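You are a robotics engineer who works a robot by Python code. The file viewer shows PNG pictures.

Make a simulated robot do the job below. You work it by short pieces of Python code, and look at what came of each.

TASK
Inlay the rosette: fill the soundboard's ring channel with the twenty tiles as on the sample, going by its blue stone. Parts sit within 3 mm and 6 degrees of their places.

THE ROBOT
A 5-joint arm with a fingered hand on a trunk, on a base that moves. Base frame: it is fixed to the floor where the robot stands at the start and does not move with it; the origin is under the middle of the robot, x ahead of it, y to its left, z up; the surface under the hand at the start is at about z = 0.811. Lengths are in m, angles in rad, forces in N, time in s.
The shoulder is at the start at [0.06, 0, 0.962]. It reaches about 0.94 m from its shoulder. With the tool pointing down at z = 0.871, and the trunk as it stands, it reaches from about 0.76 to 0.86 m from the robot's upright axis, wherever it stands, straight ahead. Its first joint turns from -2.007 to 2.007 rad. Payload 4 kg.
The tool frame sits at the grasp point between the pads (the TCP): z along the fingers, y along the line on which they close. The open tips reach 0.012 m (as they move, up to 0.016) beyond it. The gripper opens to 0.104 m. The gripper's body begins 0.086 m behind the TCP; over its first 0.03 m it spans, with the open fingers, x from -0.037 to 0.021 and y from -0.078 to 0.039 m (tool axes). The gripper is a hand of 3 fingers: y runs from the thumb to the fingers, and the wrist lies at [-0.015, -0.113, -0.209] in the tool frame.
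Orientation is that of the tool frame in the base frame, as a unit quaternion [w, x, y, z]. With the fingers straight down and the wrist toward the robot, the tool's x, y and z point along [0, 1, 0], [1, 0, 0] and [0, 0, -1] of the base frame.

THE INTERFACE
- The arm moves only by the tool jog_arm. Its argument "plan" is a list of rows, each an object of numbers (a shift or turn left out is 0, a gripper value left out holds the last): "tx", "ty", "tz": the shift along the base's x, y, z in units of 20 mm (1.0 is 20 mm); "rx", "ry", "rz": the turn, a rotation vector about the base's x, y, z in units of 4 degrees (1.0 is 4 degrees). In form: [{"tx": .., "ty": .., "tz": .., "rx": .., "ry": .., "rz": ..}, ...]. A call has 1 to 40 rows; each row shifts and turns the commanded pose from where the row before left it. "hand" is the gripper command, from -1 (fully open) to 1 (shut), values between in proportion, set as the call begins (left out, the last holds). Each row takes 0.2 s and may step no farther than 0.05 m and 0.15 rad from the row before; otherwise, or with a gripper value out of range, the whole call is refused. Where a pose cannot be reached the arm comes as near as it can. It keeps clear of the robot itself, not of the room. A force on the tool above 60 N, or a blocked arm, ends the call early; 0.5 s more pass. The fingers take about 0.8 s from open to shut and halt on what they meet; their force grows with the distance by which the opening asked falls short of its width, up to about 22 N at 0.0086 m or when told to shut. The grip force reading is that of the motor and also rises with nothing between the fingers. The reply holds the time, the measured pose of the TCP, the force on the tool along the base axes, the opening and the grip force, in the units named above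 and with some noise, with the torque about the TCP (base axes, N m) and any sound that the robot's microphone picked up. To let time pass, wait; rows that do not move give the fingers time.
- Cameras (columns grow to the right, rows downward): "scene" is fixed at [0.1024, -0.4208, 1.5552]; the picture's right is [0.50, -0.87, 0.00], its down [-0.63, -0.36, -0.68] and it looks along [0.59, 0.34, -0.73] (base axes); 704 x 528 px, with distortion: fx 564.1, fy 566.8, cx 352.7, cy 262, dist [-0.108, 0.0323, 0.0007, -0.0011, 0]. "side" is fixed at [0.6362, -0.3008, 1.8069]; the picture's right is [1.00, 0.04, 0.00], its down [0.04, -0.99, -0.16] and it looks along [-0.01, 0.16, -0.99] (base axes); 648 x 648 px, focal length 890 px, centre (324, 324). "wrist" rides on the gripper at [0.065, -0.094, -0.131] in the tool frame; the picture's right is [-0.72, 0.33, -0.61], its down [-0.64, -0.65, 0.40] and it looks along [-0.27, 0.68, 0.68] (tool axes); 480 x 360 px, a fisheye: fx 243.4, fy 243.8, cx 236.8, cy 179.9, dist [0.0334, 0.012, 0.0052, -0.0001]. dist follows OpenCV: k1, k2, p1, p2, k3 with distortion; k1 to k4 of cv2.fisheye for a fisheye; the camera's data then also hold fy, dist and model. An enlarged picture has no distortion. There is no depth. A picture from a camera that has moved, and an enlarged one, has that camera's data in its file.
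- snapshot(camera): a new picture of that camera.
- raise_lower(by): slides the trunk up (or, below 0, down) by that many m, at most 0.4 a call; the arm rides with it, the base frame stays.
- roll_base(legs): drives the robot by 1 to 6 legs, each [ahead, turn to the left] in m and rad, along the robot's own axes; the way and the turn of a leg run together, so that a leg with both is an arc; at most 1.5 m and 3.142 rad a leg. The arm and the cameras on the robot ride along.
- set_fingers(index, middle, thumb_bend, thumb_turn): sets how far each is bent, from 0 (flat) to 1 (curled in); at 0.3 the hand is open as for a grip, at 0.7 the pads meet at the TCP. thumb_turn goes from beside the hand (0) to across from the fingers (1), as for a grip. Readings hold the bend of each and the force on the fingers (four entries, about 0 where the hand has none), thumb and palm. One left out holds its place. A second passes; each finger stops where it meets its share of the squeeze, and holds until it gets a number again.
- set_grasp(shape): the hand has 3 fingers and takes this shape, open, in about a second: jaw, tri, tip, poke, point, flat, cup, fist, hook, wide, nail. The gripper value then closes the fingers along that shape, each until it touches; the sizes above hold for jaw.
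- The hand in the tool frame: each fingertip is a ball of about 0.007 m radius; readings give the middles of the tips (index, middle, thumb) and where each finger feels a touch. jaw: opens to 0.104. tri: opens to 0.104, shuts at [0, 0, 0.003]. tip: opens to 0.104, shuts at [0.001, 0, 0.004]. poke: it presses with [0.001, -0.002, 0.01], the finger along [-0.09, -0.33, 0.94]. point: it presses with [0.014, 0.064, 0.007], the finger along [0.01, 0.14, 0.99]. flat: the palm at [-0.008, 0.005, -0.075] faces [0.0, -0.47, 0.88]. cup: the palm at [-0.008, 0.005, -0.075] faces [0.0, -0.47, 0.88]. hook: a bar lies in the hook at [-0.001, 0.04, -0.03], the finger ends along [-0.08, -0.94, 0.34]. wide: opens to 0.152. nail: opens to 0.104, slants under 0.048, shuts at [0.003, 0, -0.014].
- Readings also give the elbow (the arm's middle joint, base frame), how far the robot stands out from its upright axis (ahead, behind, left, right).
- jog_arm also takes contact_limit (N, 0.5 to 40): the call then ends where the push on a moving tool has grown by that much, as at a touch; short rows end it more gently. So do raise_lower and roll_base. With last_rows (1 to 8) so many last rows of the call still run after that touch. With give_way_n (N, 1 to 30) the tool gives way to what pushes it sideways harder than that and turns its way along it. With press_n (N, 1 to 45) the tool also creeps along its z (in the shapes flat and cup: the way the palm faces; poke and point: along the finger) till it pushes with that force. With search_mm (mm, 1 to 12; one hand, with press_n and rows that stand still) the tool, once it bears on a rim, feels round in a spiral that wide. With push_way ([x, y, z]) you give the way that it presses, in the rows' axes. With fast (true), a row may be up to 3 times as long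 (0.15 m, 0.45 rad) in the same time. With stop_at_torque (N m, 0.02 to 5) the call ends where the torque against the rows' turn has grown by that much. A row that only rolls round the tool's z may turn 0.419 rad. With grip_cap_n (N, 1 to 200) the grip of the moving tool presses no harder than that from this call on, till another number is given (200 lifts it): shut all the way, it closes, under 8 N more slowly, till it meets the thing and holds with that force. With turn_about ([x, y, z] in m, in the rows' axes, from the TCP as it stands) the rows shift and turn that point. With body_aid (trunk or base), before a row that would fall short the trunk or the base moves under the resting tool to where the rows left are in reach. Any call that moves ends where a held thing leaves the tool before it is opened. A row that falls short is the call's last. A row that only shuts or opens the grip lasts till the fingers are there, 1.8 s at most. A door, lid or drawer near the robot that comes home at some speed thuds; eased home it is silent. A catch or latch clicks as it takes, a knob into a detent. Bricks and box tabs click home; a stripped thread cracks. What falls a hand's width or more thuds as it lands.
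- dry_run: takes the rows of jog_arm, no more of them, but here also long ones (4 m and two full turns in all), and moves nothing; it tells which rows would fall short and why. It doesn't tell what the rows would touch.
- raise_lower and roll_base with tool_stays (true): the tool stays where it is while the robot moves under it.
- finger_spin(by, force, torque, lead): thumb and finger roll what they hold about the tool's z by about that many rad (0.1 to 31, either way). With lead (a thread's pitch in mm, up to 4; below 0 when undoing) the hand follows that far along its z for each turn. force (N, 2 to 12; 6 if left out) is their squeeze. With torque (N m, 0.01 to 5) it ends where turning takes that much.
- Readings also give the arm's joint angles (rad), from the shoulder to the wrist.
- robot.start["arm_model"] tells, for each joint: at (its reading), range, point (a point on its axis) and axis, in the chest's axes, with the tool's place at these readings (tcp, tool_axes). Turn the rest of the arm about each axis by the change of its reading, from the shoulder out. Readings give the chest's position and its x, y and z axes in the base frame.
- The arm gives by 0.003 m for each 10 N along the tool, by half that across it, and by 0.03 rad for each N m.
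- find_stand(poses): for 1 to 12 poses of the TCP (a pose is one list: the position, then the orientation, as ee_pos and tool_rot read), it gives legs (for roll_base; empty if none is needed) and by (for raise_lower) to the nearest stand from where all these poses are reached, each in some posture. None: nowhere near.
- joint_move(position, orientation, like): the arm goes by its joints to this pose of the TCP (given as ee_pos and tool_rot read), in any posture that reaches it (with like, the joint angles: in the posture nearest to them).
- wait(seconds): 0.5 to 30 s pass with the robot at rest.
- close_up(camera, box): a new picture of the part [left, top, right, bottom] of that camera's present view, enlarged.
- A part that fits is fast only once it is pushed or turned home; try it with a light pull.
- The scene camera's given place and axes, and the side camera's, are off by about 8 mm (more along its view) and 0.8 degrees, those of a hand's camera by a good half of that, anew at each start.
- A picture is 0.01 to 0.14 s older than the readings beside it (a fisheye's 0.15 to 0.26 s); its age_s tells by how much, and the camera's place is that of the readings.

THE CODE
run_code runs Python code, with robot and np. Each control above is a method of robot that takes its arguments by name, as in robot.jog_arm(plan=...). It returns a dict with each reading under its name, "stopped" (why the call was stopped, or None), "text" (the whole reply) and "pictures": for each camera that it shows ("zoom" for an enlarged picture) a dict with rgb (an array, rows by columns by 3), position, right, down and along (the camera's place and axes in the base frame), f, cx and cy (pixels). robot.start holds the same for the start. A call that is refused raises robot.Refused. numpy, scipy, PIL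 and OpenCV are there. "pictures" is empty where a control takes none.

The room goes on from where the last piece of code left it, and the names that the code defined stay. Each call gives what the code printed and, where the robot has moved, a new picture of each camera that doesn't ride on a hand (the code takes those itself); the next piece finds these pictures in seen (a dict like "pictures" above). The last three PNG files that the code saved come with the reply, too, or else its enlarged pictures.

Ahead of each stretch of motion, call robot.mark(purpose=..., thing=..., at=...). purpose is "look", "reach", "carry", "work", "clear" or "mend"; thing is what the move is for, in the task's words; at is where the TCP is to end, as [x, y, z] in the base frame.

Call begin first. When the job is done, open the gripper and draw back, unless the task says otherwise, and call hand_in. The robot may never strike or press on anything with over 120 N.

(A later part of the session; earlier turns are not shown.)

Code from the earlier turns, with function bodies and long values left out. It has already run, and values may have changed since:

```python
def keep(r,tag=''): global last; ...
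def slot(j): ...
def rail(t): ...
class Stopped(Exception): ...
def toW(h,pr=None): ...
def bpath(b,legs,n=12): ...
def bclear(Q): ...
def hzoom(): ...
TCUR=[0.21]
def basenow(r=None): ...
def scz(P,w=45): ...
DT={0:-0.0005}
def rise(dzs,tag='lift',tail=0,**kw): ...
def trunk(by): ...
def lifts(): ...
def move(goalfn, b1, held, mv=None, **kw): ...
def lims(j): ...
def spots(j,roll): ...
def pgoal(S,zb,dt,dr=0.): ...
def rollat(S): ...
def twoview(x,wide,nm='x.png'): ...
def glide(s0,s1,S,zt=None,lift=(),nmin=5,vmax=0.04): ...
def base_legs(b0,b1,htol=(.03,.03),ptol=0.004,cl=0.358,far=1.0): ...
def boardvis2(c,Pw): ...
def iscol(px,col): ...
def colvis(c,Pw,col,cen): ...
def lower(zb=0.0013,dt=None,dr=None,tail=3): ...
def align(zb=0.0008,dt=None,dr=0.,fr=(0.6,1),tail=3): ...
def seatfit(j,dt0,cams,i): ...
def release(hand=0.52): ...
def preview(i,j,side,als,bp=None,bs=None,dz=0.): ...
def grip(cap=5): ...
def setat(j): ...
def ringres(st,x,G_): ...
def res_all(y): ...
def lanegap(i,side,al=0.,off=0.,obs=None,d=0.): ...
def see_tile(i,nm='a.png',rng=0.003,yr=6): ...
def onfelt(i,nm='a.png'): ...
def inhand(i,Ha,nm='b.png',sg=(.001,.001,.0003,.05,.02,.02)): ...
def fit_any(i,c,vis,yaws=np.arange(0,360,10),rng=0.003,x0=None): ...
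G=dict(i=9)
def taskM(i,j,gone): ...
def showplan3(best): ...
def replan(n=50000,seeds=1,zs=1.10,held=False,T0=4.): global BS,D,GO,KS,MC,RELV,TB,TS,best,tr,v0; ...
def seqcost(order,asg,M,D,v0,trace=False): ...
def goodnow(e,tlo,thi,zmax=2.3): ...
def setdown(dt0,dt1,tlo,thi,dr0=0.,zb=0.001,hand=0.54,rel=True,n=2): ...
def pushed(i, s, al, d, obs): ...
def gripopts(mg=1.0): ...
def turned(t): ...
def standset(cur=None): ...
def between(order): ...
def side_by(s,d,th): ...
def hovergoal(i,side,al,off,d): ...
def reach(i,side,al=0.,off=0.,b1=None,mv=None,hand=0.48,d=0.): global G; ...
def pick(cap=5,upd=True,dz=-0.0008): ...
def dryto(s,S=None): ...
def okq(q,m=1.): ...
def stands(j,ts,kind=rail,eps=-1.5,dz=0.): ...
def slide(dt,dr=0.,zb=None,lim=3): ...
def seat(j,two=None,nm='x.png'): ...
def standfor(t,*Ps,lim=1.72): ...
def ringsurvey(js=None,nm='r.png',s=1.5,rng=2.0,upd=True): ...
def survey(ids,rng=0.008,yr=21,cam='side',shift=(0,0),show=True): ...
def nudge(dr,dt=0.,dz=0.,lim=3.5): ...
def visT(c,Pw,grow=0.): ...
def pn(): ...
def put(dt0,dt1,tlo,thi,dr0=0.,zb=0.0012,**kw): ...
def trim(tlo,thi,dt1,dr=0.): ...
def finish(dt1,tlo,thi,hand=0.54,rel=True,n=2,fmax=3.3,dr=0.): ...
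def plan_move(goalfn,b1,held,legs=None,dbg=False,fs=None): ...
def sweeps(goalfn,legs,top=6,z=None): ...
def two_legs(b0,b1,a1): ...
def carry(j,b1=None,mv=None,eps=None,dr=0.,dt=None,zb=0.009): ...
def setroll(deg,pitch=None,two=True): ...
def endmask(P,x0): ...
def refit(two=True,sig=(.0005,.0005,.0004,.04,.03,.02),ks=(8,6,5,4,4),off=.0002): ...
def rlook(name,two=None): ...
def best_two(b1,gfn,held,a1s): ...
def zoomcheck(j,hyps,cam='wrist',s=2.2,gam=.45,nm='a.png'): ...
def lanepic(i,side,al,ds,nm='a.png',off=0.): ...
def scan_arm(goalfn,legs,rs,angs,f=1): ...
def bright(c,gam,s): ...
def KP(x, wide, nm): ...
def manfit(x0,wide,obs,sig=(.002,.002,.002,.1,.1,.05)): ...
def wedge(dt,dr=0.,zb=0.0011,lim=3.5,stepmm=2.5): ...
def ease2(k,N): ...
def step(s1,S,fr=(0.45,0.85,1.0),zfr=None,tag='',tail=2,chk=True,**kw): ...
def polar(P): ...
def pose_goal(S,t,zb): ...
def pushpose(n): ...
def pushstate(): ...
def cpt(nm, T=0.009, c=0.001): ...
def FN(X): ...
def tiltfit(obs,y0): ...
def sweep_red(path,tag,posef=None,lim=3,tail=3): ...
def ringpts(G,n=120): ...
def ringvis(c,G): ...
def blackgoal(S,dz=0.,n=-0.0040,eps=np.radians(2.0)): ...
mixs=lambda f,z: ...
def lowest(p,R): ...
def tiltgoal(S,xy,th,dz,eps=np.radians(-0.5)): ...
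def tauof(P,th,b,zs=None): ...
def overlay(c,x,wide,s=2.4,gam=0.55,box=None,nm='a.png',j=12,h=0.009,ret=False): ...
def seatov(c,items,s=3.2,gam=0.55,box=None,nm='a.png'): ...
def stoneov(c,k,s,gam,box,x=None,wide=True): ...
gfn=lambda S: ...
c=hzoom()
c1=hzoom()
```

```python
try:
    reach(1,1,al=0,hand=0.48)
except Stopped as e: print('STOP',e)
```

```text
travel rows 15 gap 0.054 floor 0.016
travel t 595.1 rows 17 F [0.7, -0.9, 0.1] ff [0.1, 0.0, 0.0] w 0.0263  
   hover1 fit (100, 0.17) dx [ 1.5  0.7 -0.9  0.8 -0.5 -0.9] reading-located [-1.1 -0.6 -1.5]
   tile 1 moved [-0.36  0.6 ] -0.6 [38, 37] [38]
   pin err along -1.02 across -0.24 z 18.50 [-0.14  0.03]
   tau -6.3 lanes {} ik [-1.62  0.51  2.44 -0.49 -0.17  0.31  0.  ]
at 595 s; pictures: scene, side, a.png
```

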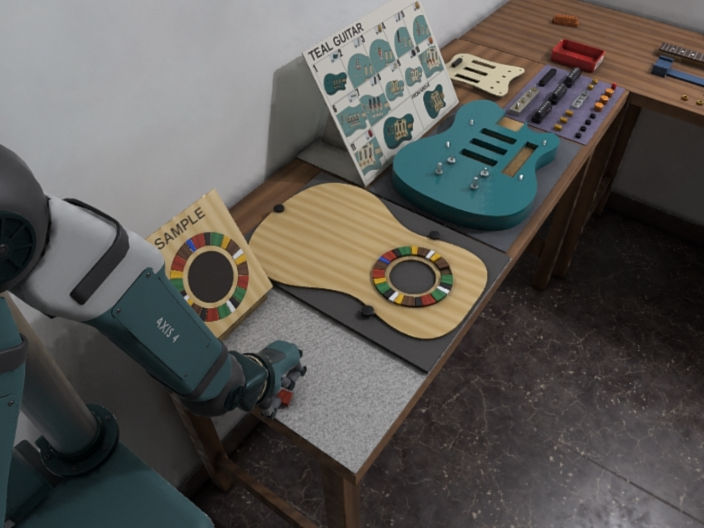

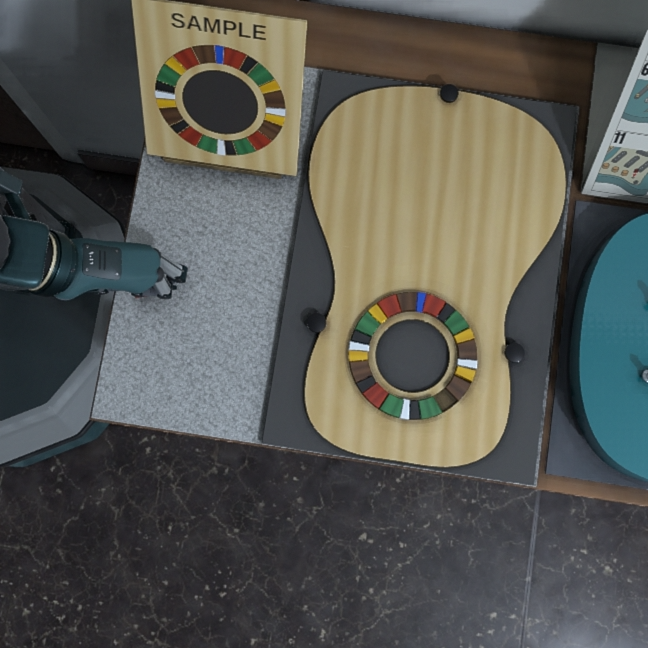

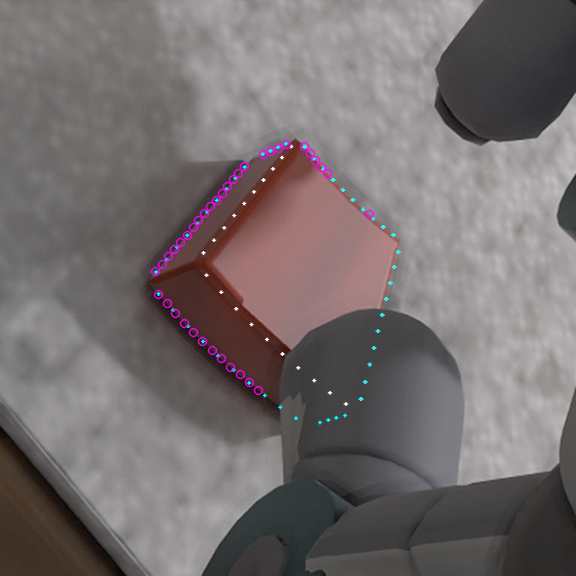

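```python
ringsurvey(upd=False,nm='r.png')
try:
    setat(7); pick()
except Stopped as e: print('STOP',e)
print(last['grip_width'],last['finger forces'])
```

```text
tan 0:+0.1 1:-0.3 2:-0.5 3:+0.1 4:-0.5 5:-2.2 6:-1.7 8:-0.0 9:-0.1 10:+0.7 11:-0.5 12:+0.3 13:+0.2 14:+0.0 15:+0.4 16:-1.3 17:-1.0 18:-1.4 19:-0.9
   step [  0.63   0.92 -18.9 ] [-0.71 -0.1 ]
down t 596.3 rows 4 F [-0.2, -0.3, 1.2] ff [0.4, 0.0, 0.1] w 0.0263  
press t 597.2 rows 3 F [0.1, -0.5, 4.3] ff [3.2, 0.0, 1.6] w 0.0268  
   mot 0.0 I [1.4, 21.1, -13.8] T [1.8, -20.9, -14.9] touch [[6.4, 16.6, -7.0], None, [2.5, -20.9, -7.7]]
   down1 fit (98, 0.12) dx [-1.8 -0.3 -1.4  0.2 -0.2 -1.8] reading-located [ 0.   0.  -1.3]
   pin err along 0.29 across -0.58 z -1.71 [ 0.3  -0.22]
shut t 598.3 rows 3 F [0.2, 0.0, 2.2] ff [5.5, 0.0, 4.5] w 0.0192  
   mot 5.2 I [3.6, 15.8, -13.3] T [1.7, -17.0, -16.2] touch [[1.3, 10.1, -10.1], None, [1.9, -12.2, -13.2]]
   shut1 fit (96, 0.1) dx [-1.9 -0.7 -1.   0.2 -0.3 -1.6] reading-located [-1.1 -0.1 -2. ]
   on felt ([2.5, -2.69, -17.29], [9.1, -1.2, 179.7]) [39, 39] [43]
lift t 599.7 rows 6 F [0.6, -0.7, -0.7] ff [4.0, 0.1, 4.0] w 0.018  
   mot 4.5 I [3.6, 15.8, -13.3] T [1.7, -17.0, -16.2] touch [[1.6, 11.1, -11.9], None, [1.2, -9.6, -13.4]]
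   lift1 fit (110, 0.14) dx [ 0.5  0.2  1.3  1.5  0.5 -1.7] reading-located [-1.   0.4 -1.6]
   held ([2.54, -2.39, -17.35], [-10.4, 0.5, -178.7]) [39, 39] [42]
0.018 [4.0, 0.1, 0.1, 0.1, 4.0, 0.0]
at 600 s; pictures: scene, side, r.png, y.png
```

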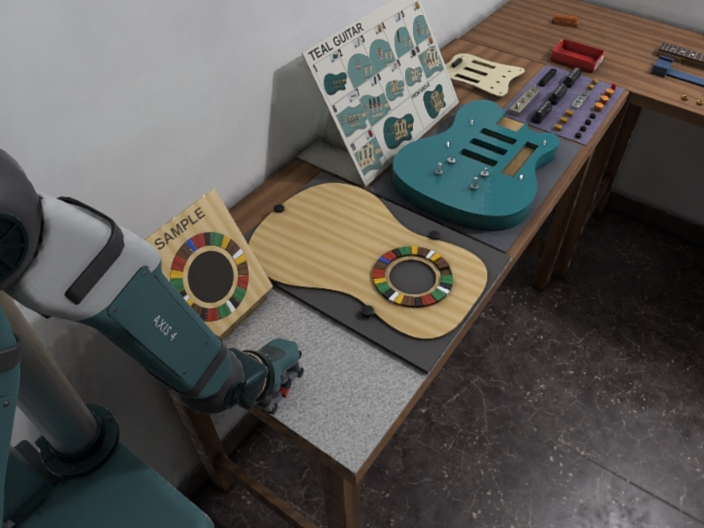

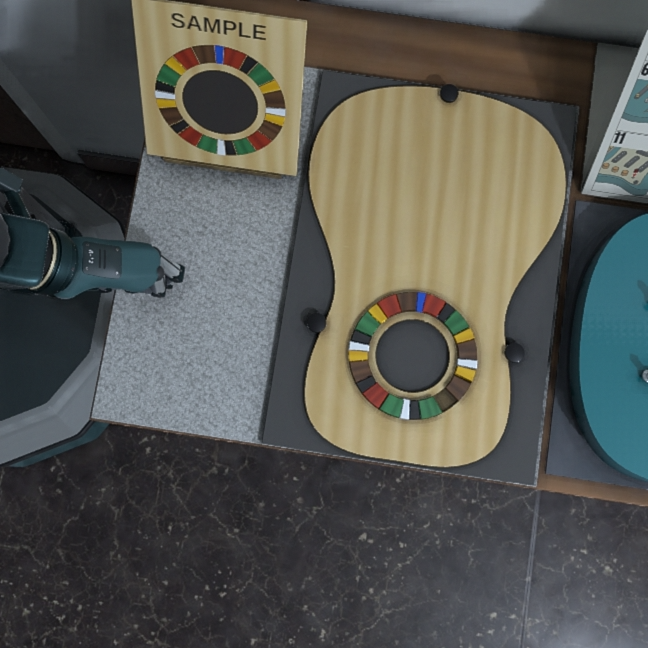

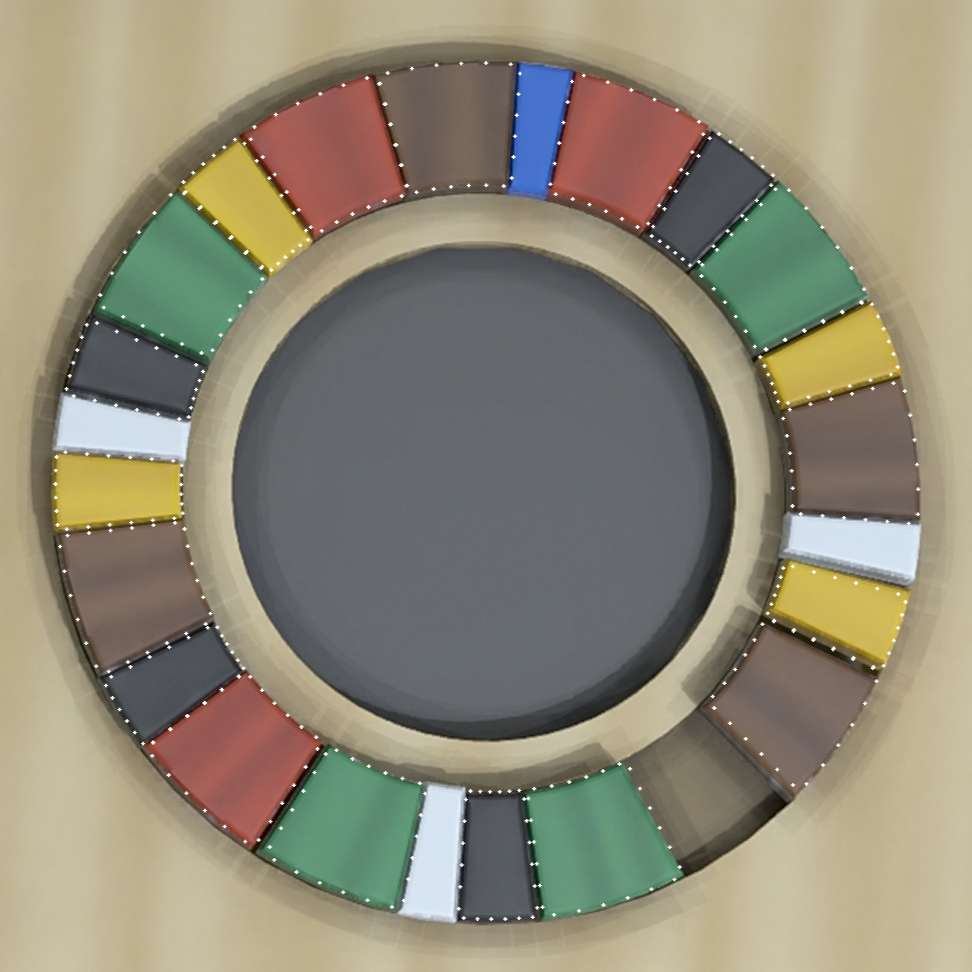

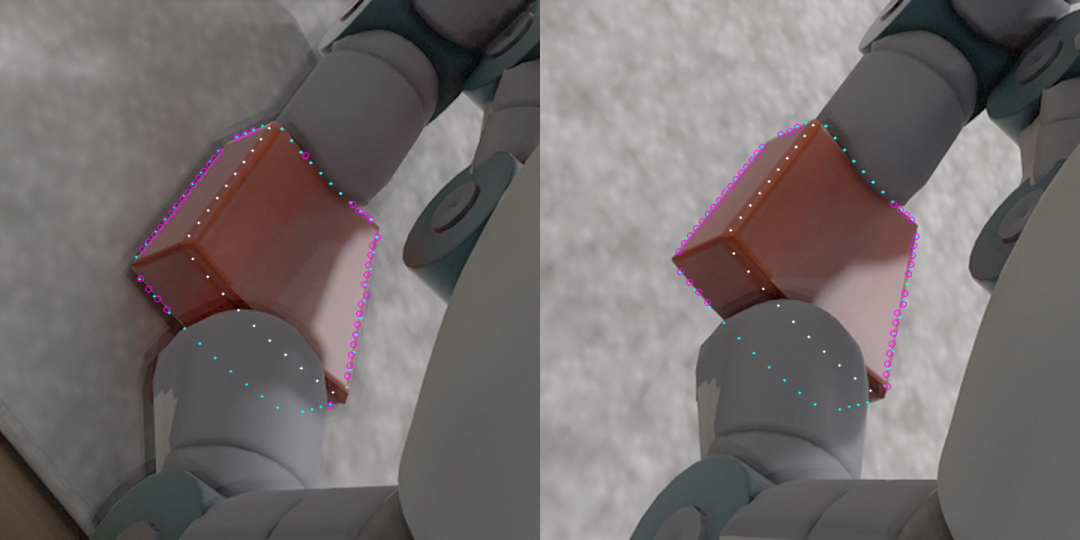

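```python
G['j']=7; G['eps']=np.radians(-1.5); G['two']=True
stands(7,[0.58,0.62,0.66,0.7],turned)
print(lims(7))
def kindfar(dy,h):
    return lambda t: np.array([rail(t)[0],rail(t)[1]-dy,h])
print('far'); stands(7,[0.62,0.66,0.7,0.74],kindfar(0.06,0.45))
gfn=lambda S:pgoal(S,0.009,-0.0014,0.013)
b1=turned(0.64)
lg=base_legs(basenow(),b1,far=0.5); print(b1,np.round(lg,3))
r=scan_arm(gfn,lg,[0.5,0.54,0.58,0.62],[92,96,99])
```

```text
t 0.58 tau -13.1 roll 6.4 ok [-1.56  0.55  2.26 -0.37 -0.36  0.36]
t 0.62 tau -10.1 roll 3.3 ok [-1.59  0.57  2.19 -0.31 -0.27  0.38]
t 0.66 tau -7.3 roll 0.5 ok [-1.62  0.61  2.11 -0.26 -0.2   0.41]
t 0.70 tau -4.8 roll -2.0 ok [-1.64  0.65  2.03 -0.21 -0.13  0.43]
(-0.00127, -0.00208, -0.00175, 0.00175)
far
t 0.62 tau -12.3 roll 5.5 ok [-1.55  0.66  2.   -0.22 -0.33  0.44]
t 0.66 tau -9.7 roll 2.9 ok [-1.61  0.7   1.92 -0.16 -0.26  0.46]
t 0.70 tau -7.3 roll 0.4 ok [-1.66  0.74  1.82 -0.1  -0.2   0.48]
t 0.74 tau -5.1 roll -1.8 ok [-1.71  0.79  1.72 -0.04 -0.14  0.51]
[ 0.9711 -0.683   0.4747] [[0.234 0.209]
 [0.267 0.627]
 [0.93  1.28 ]]
r 0.5 92: g0.096 b0.037  96: g0.065 b0.029  99: g0.041 b0.019 NO
r 0.54 92: g0.095 b0.076  96: g0.061 b0.067  99: g0.036 b0.054 NO
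r 0.58 92: g0.095 b0.086  96: g0.059 b0.103  99: g0.032 b0.086 NO
r 0.62 92: g0.079 b0.096  96: g0.055 b0.137  99: g0.039 b0.115 NO
at 600 s; pictures: none, as the robot has not moved
```

```python
b1=turned(0.665)
lg=base_legs(basenow(),b1,far=0.5); print(b1,np.round(lg,3))
Q=bpath(basenow(),lg,12); print('clear',np.round(np.min(bclear(Q),axis=1),3),'end',np.round(Q[-1],3))
r=scan_arm(gfn,lg,[0.56],[94]); mv=r[(0.56,94)]
```

```text
[ 0.996  -0.6856  0.4965] [[0.231 0.204]
 [0.263 0.606]
 [0.968 1.328]]
clear [0.358 0.365] end [ 0.992 -0.682  0.467]
r 0.56 94: g0.080 b0.083
at 600 s; pictures: none, as the robot has not moved
```

```python
try:
    carry(7,b1,mv,eps=-1.5,dt=-0.0014,dr=0.013); TCUR[0]=0.665
except Stopped as e: print('STOP',e)
print(basenow(),last['finger forces'])
```

```text
swing rows 6 gap 0.080 floor 0.019
swing t 601.3 rows 6 F [0.1, -0.3, 0.8] ff [4.5, 0.0, 4.5] w 0.0171  
drive 7.9 s [ 0.9968 -0.6814  0.4546] off [ 4.8  0.2 -0.7] ff [3.6, 3.7] 
   travel rows 5 gap 0.054 floor 0.008
travel t 610.6 rows 7 F [0.5, 0.7, 0.1] ff [3.7, 0.1, 3.8] w 0.017  
   mot 5.0 I [2.7, 14.5, -14.9] T [2.0, -16.9, -15.3] touch [[1.6, 10.1, -12.1], None, [1.6, -11.7, -15.6]]
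   hover7 fit (124, 0.26) dx [ 0.1  1.2  0.8  1.6 -3.8  1.3] reading-located [ 3.5 -2.  -1.3]
   held ([2.52, -2.48, -16.81], [-8.0, 1.8, -178.4]) {'inl': 92, 'n': [44, 52], 'off': [[-0.25, -0.12]], 'bias': [-0.0, 0.2], 'sd': [0.07, 0.16, 0.15, 0.23, 0.59, 0.36]}
    {'rad': 13.46, 'tan': -1.91, 'yaw': 0.1, 'roll': 0.6, 'pitch': 0.4, 'z': [7.4, 7.5, 7.3, 7.1]}
   spots [-1.61 -1.61 -0.94] ik [-1.67  0.61  2.11 -0.26 -0.19  0.41  0.  ]
[ 0.9957 -0.6812  0.4547] [3.7, 0.1, 0.1, 0.0, 3.8, 0.1]
at 611 s; pictures: scene, side, x.png
```

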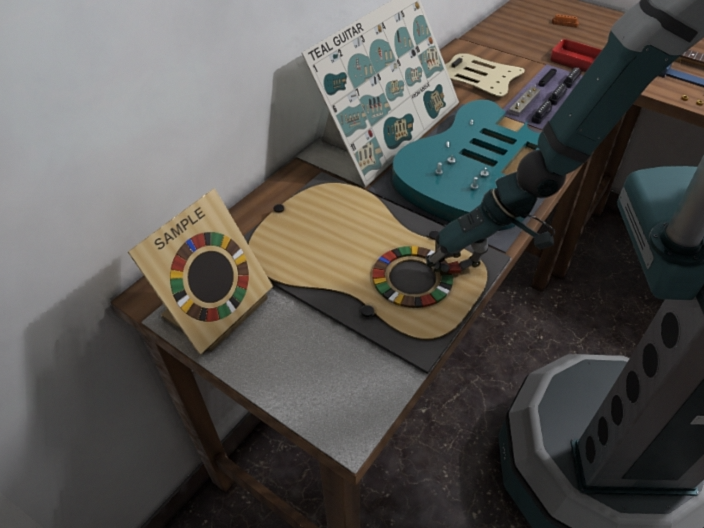

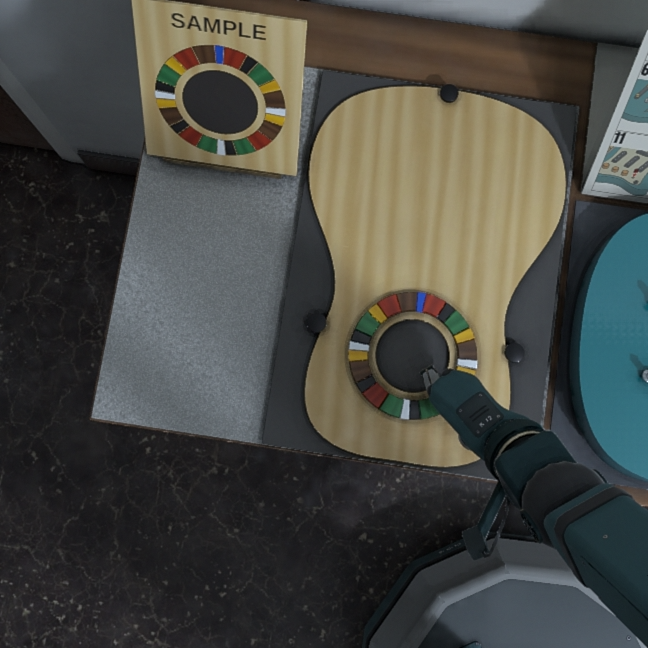

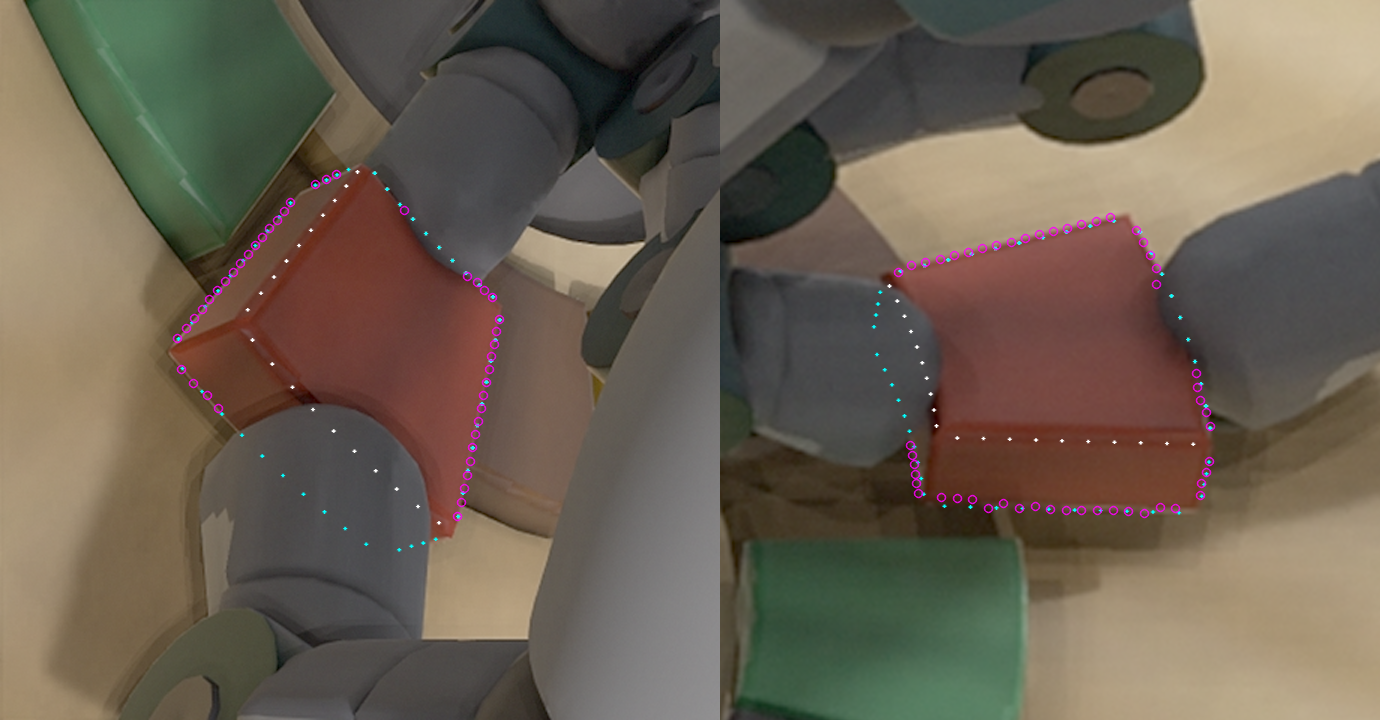

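```python
try:
    lower(zb=0.0014,dt=-0.0016,dr=0.013)
except Stopped as e: print('STOP',e)
print(last['finger forces'],last.get('mean force'))
```

```text
step [-0.01  0.59 -5.66] [ 0.28 -0.02]
lower t 612.0 rows 6 F [0.1, 0.8, -0.6] ff [3.7, 0.0, 3.7] w 0.017  
   mot 4.9 I [2.7, 14.5, -14.9] T [2.0, -16.9, -15.3] touch [[0.8, 10.1, -11.9], None, [2.1, -11.2, -15.3]]
   low7 fit (114, 0.25) dx [-0.5  0.7 -0.8 -0.4 -2.1  1.1] reading-located [ 3.6 -1.2  0.4]
   held ([2.49, -2.39, -16.63], [-7.3, 1.9, -178.5]) {'inl': 82, 'n': [44, 44], 'off': [[-0.11, -0.07]], 'bias': [0.0, 0.2], 'sd': [0.08, 0.16, 0.15, 0.23, 0.63, 0.37]}
    {'rad': 13.35, 'tan': -0.69, 'yaw': -1.0, 'roll': 1.2, 'pitch': 0.4, 'z': [2.0, 2.1, 1.7, 1.5]}
[3.7, 0.0, 0.0, 0.0, 3.7, 0.1] [0.06, -0.1, -0.34]
at 612 s; pictures: scene, side, x.png
```

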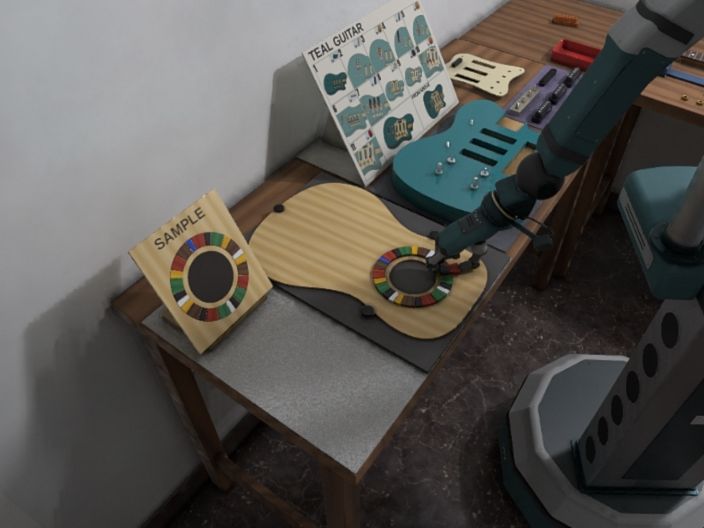

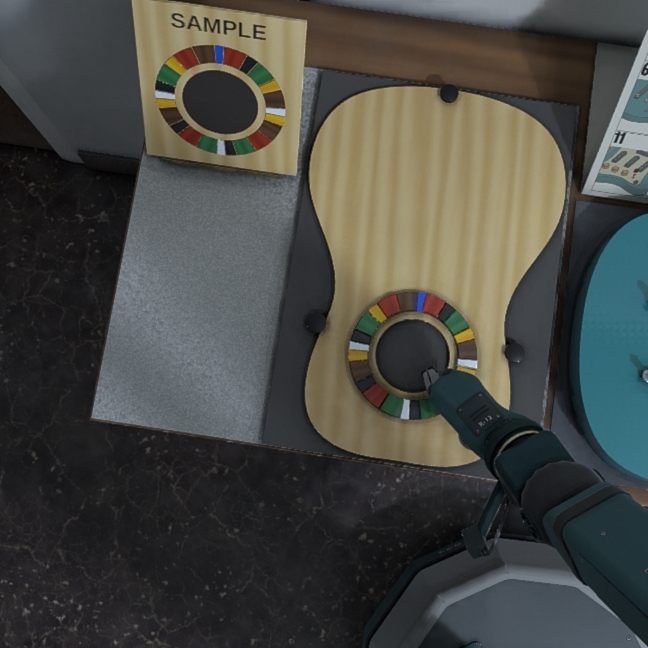

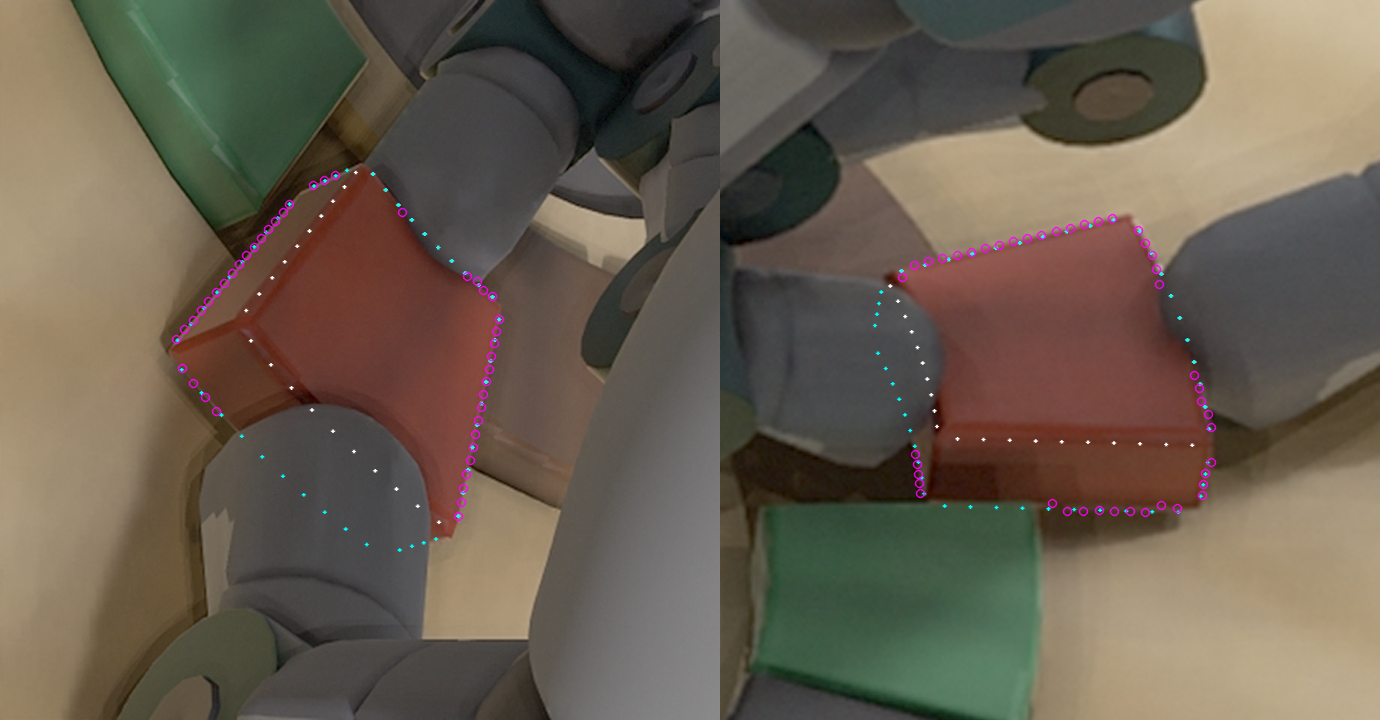

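```python
try:
    wedge(-0.0001,0.00015,zb=0.0013)
except Stopped as e: print('STOP',e)
print(last['finger forces'],last.get('mean force'))
```

```text
wedge t 614.0 rows 9 F [0.0, 0.3, -0.3] ff [3.7, 0.1, 3.8] w 0.017  
   mot 4.8 I [2.7, 14.5, -14.9] T [2.0, -16.9, -15.3] touch [[0.9, 10.4, -12.3], None, [2.8, -10.1, -15.4]]
   mean force [0.13, -0.03, 0.1] 
   wg7 fit (111, 0.25) dx [-1.8  1.9  1.7  0.2 -4.6  1.4] reading-located [ 2.5 -1.4 -1.4]
   held ([2.47, -2.31, -16.58], [-6.5, 1.1, -179.3]) {'inl': 55, 'n': [27, 32], 'off': [[-0.01, 0.03]], 'bias': [-0.5, 0.3], 'sd': [0.1, 0.17, 0.15, 0.4, 0.79, 0.48]}
    {'rad': 0.54, 'tan': -0.62, 'yaw': 1.3, 'roll': 2.7, 'pitch': 0.9, 'z': [2.2, 2.4, 1.5, 1.1]}
[3.7, 0.1, 0.0, 0.0, 3.8, 0.1] [0.13, -0.03, 0.1]
at 614 s; pictures: scene, side, x.png
```

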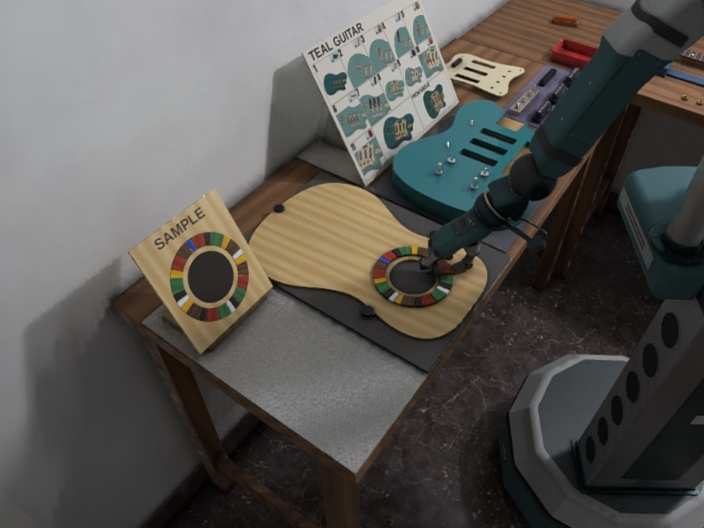

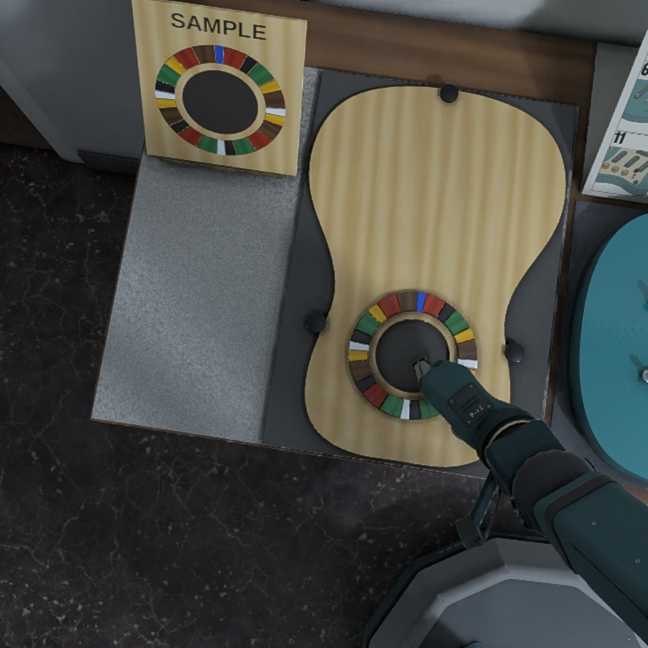

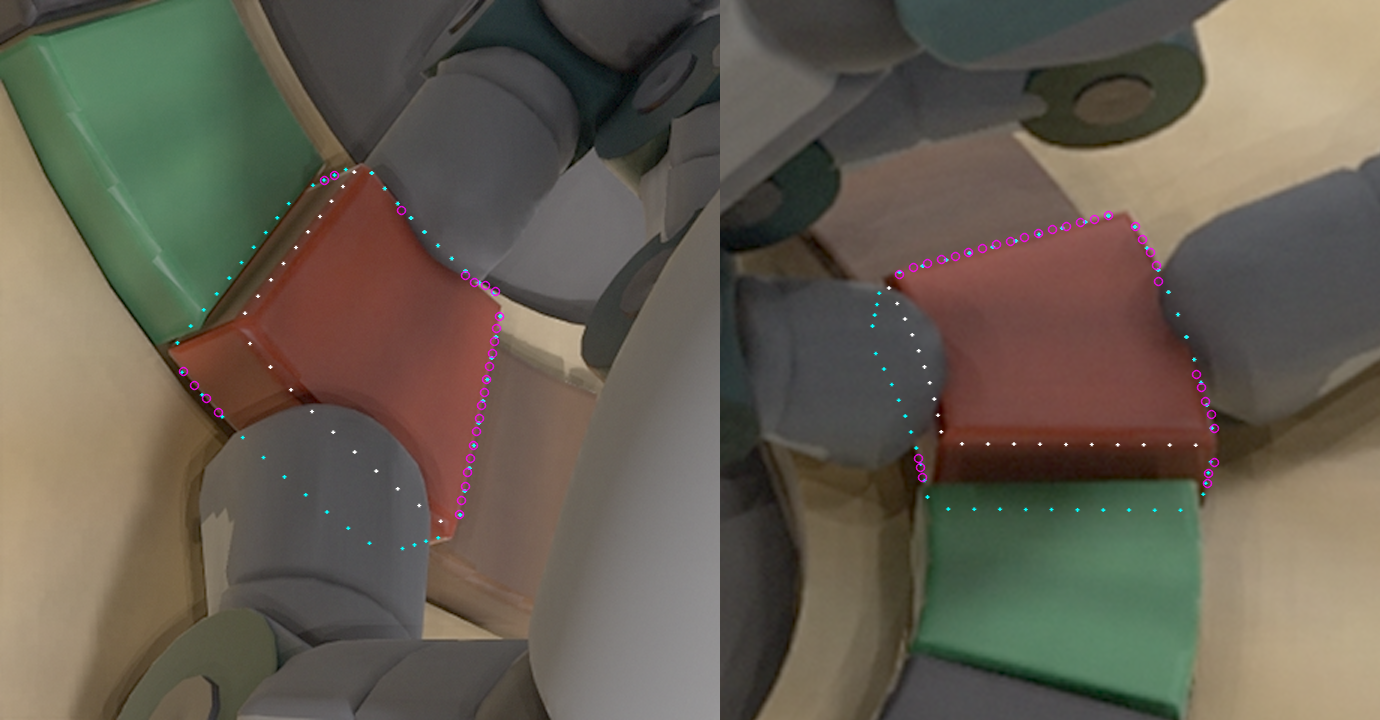

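```python
DT[6]=-0.0011
try:
    align(zb=0.0012,dt=-0.0004,dr=0.00012,fr=(.5,1))
except Stopped as e: print('STOP',e)
print(last['finger forces'],last.get('mean force'))
```

```text
step [-0.04  0.5  -0.02] [-1.21 -0.18]
align t 615.1 rows 5 F [0.4, 0.2, 0.1] ff [3.8, 0.0, 3.9] w 0.017  
   mot 5.0 I [2.7, 14.5, -14.9] T [2.0, -16.9, -15.3] touch [[0.9, 10.0, -12.1], None, [2.0, -11.0, -15.2]]
   mean force [-0.06, -0.24, -0.09]
   al7 fit (117, 0.23) dx [-0.9  0.8  0.7  1.2 -3.1  2.8] reading-located [ 2.9  0.  -0.1]
   held ([2.35, -2.34, -16.49], [-8.3, 2.2, -178.6]) {'inl': 58, 'n': [30, 32], 'off': [[-0.06, -0.03]], 'bias': [0.4, 0.3], 'sd': [0.09, 0.17, 0.15, 0.28, 0.79, 0.4]}
    {'rad': 0.34, 'tan': 0.12, 'yaw': -1.0, 'roll': 0.9, 'pitch': 0.3, 'z': [1.5, 1.5, 1.3, 1.1]}
[3.8, 0.0, 0.0, 0.1, 3.9, 0.0] [-0.06, -0.24, -0.09]
at 615 s; pictures: scene, side, x.png
```

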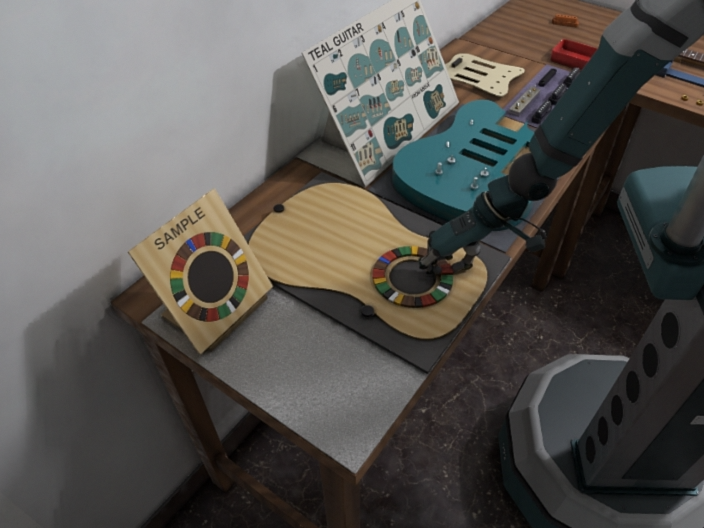

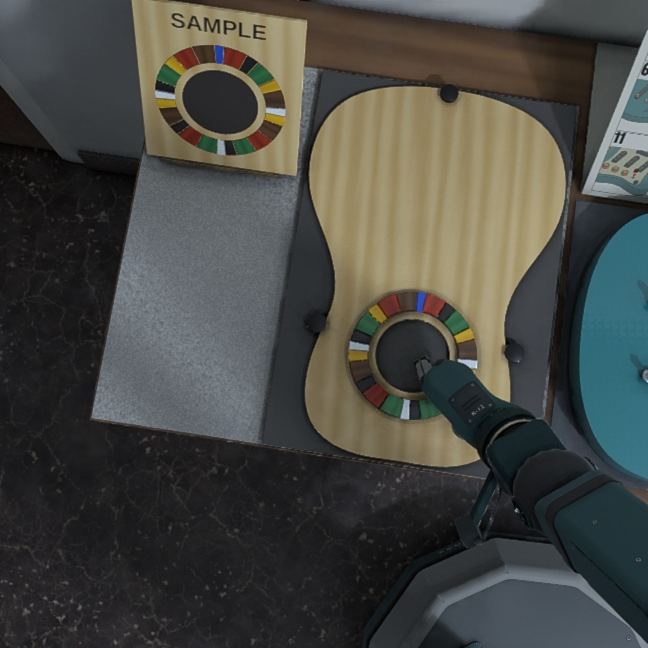

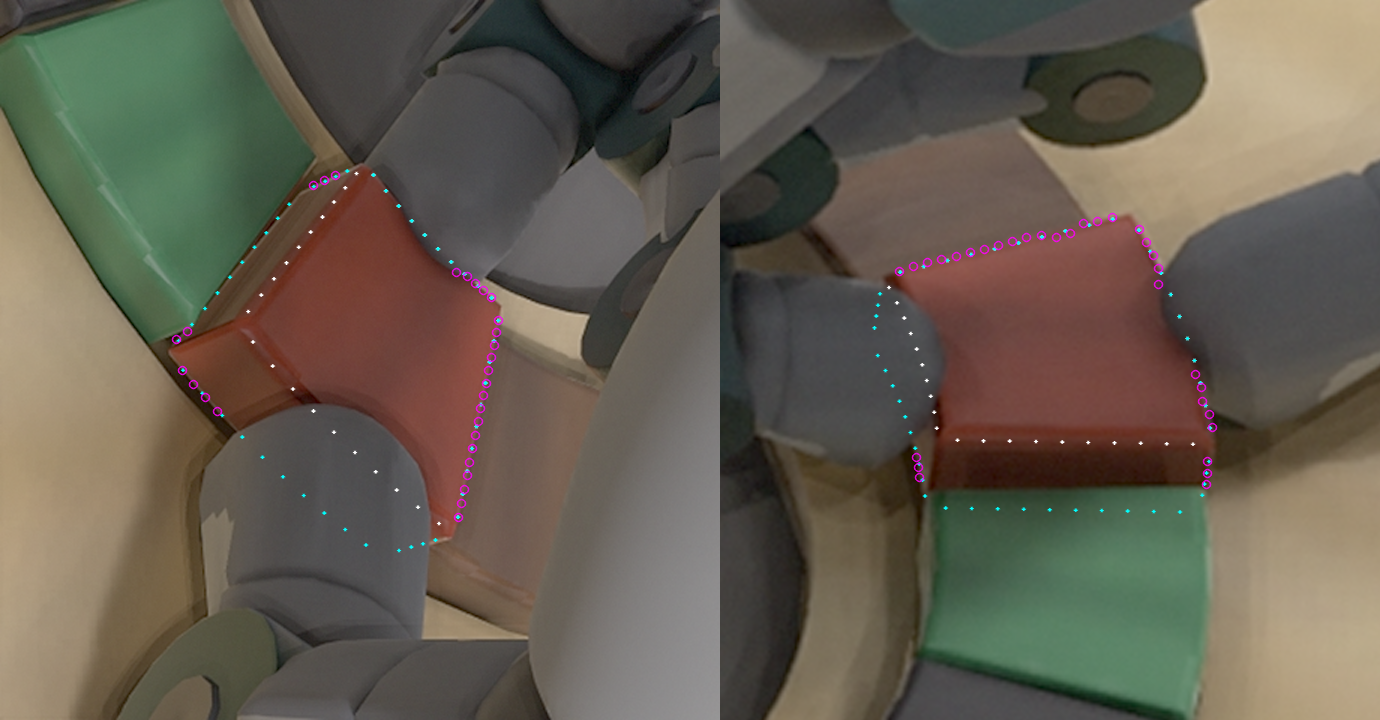

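```python
DT[6]=-0.0005
try:
    release(0.54)
except Stopped as e: print('STOP',e)
c1=hzoom(); c2=scz(np.r_[slot(7)[:2],0.822],w=24)
its=[(7,0.0001,True),(8,0.0,True)]
seatov(c1,its,s=2.6,gam=0.7,box=(40,70,400,440),nm='a.png')
seatov(c2,its,s=1.5,gam=0.7,nm='b.png')
```

```text
open t 616.6 rows 3 F [0.0, -0.4, 0.3] ff [0.0, 0.0, 0.0] w 0.0244  
   mot 0.0 I [3.4, 18.2, -14.9] T [2.2, -20.1, -14.9] touch -
   open7 fit (117, 0.27) dx [-0.7  0.7  0.7  1.1 -3.1  2.9] reading-located [ 2.9  0.1 -0. ]
   seated? {'rad': -0.41, 'tan': 0.41, 'yaw': -0.0, 'roll': -4.0, 'pitch': 0.2, 'z': [-2.4, -2.1, -0.9, -0.7]} {'inl': 59, 'n': [32, 34], 'off': [[0.08, 0.26]], 'bias': [0.7, -1.5], 'sd': [0.08, 0.22, 0.21, 0.31, 0.51, 0.57]}
at 617 s; pictures: scene, side, x.png, a.png, b.png
```

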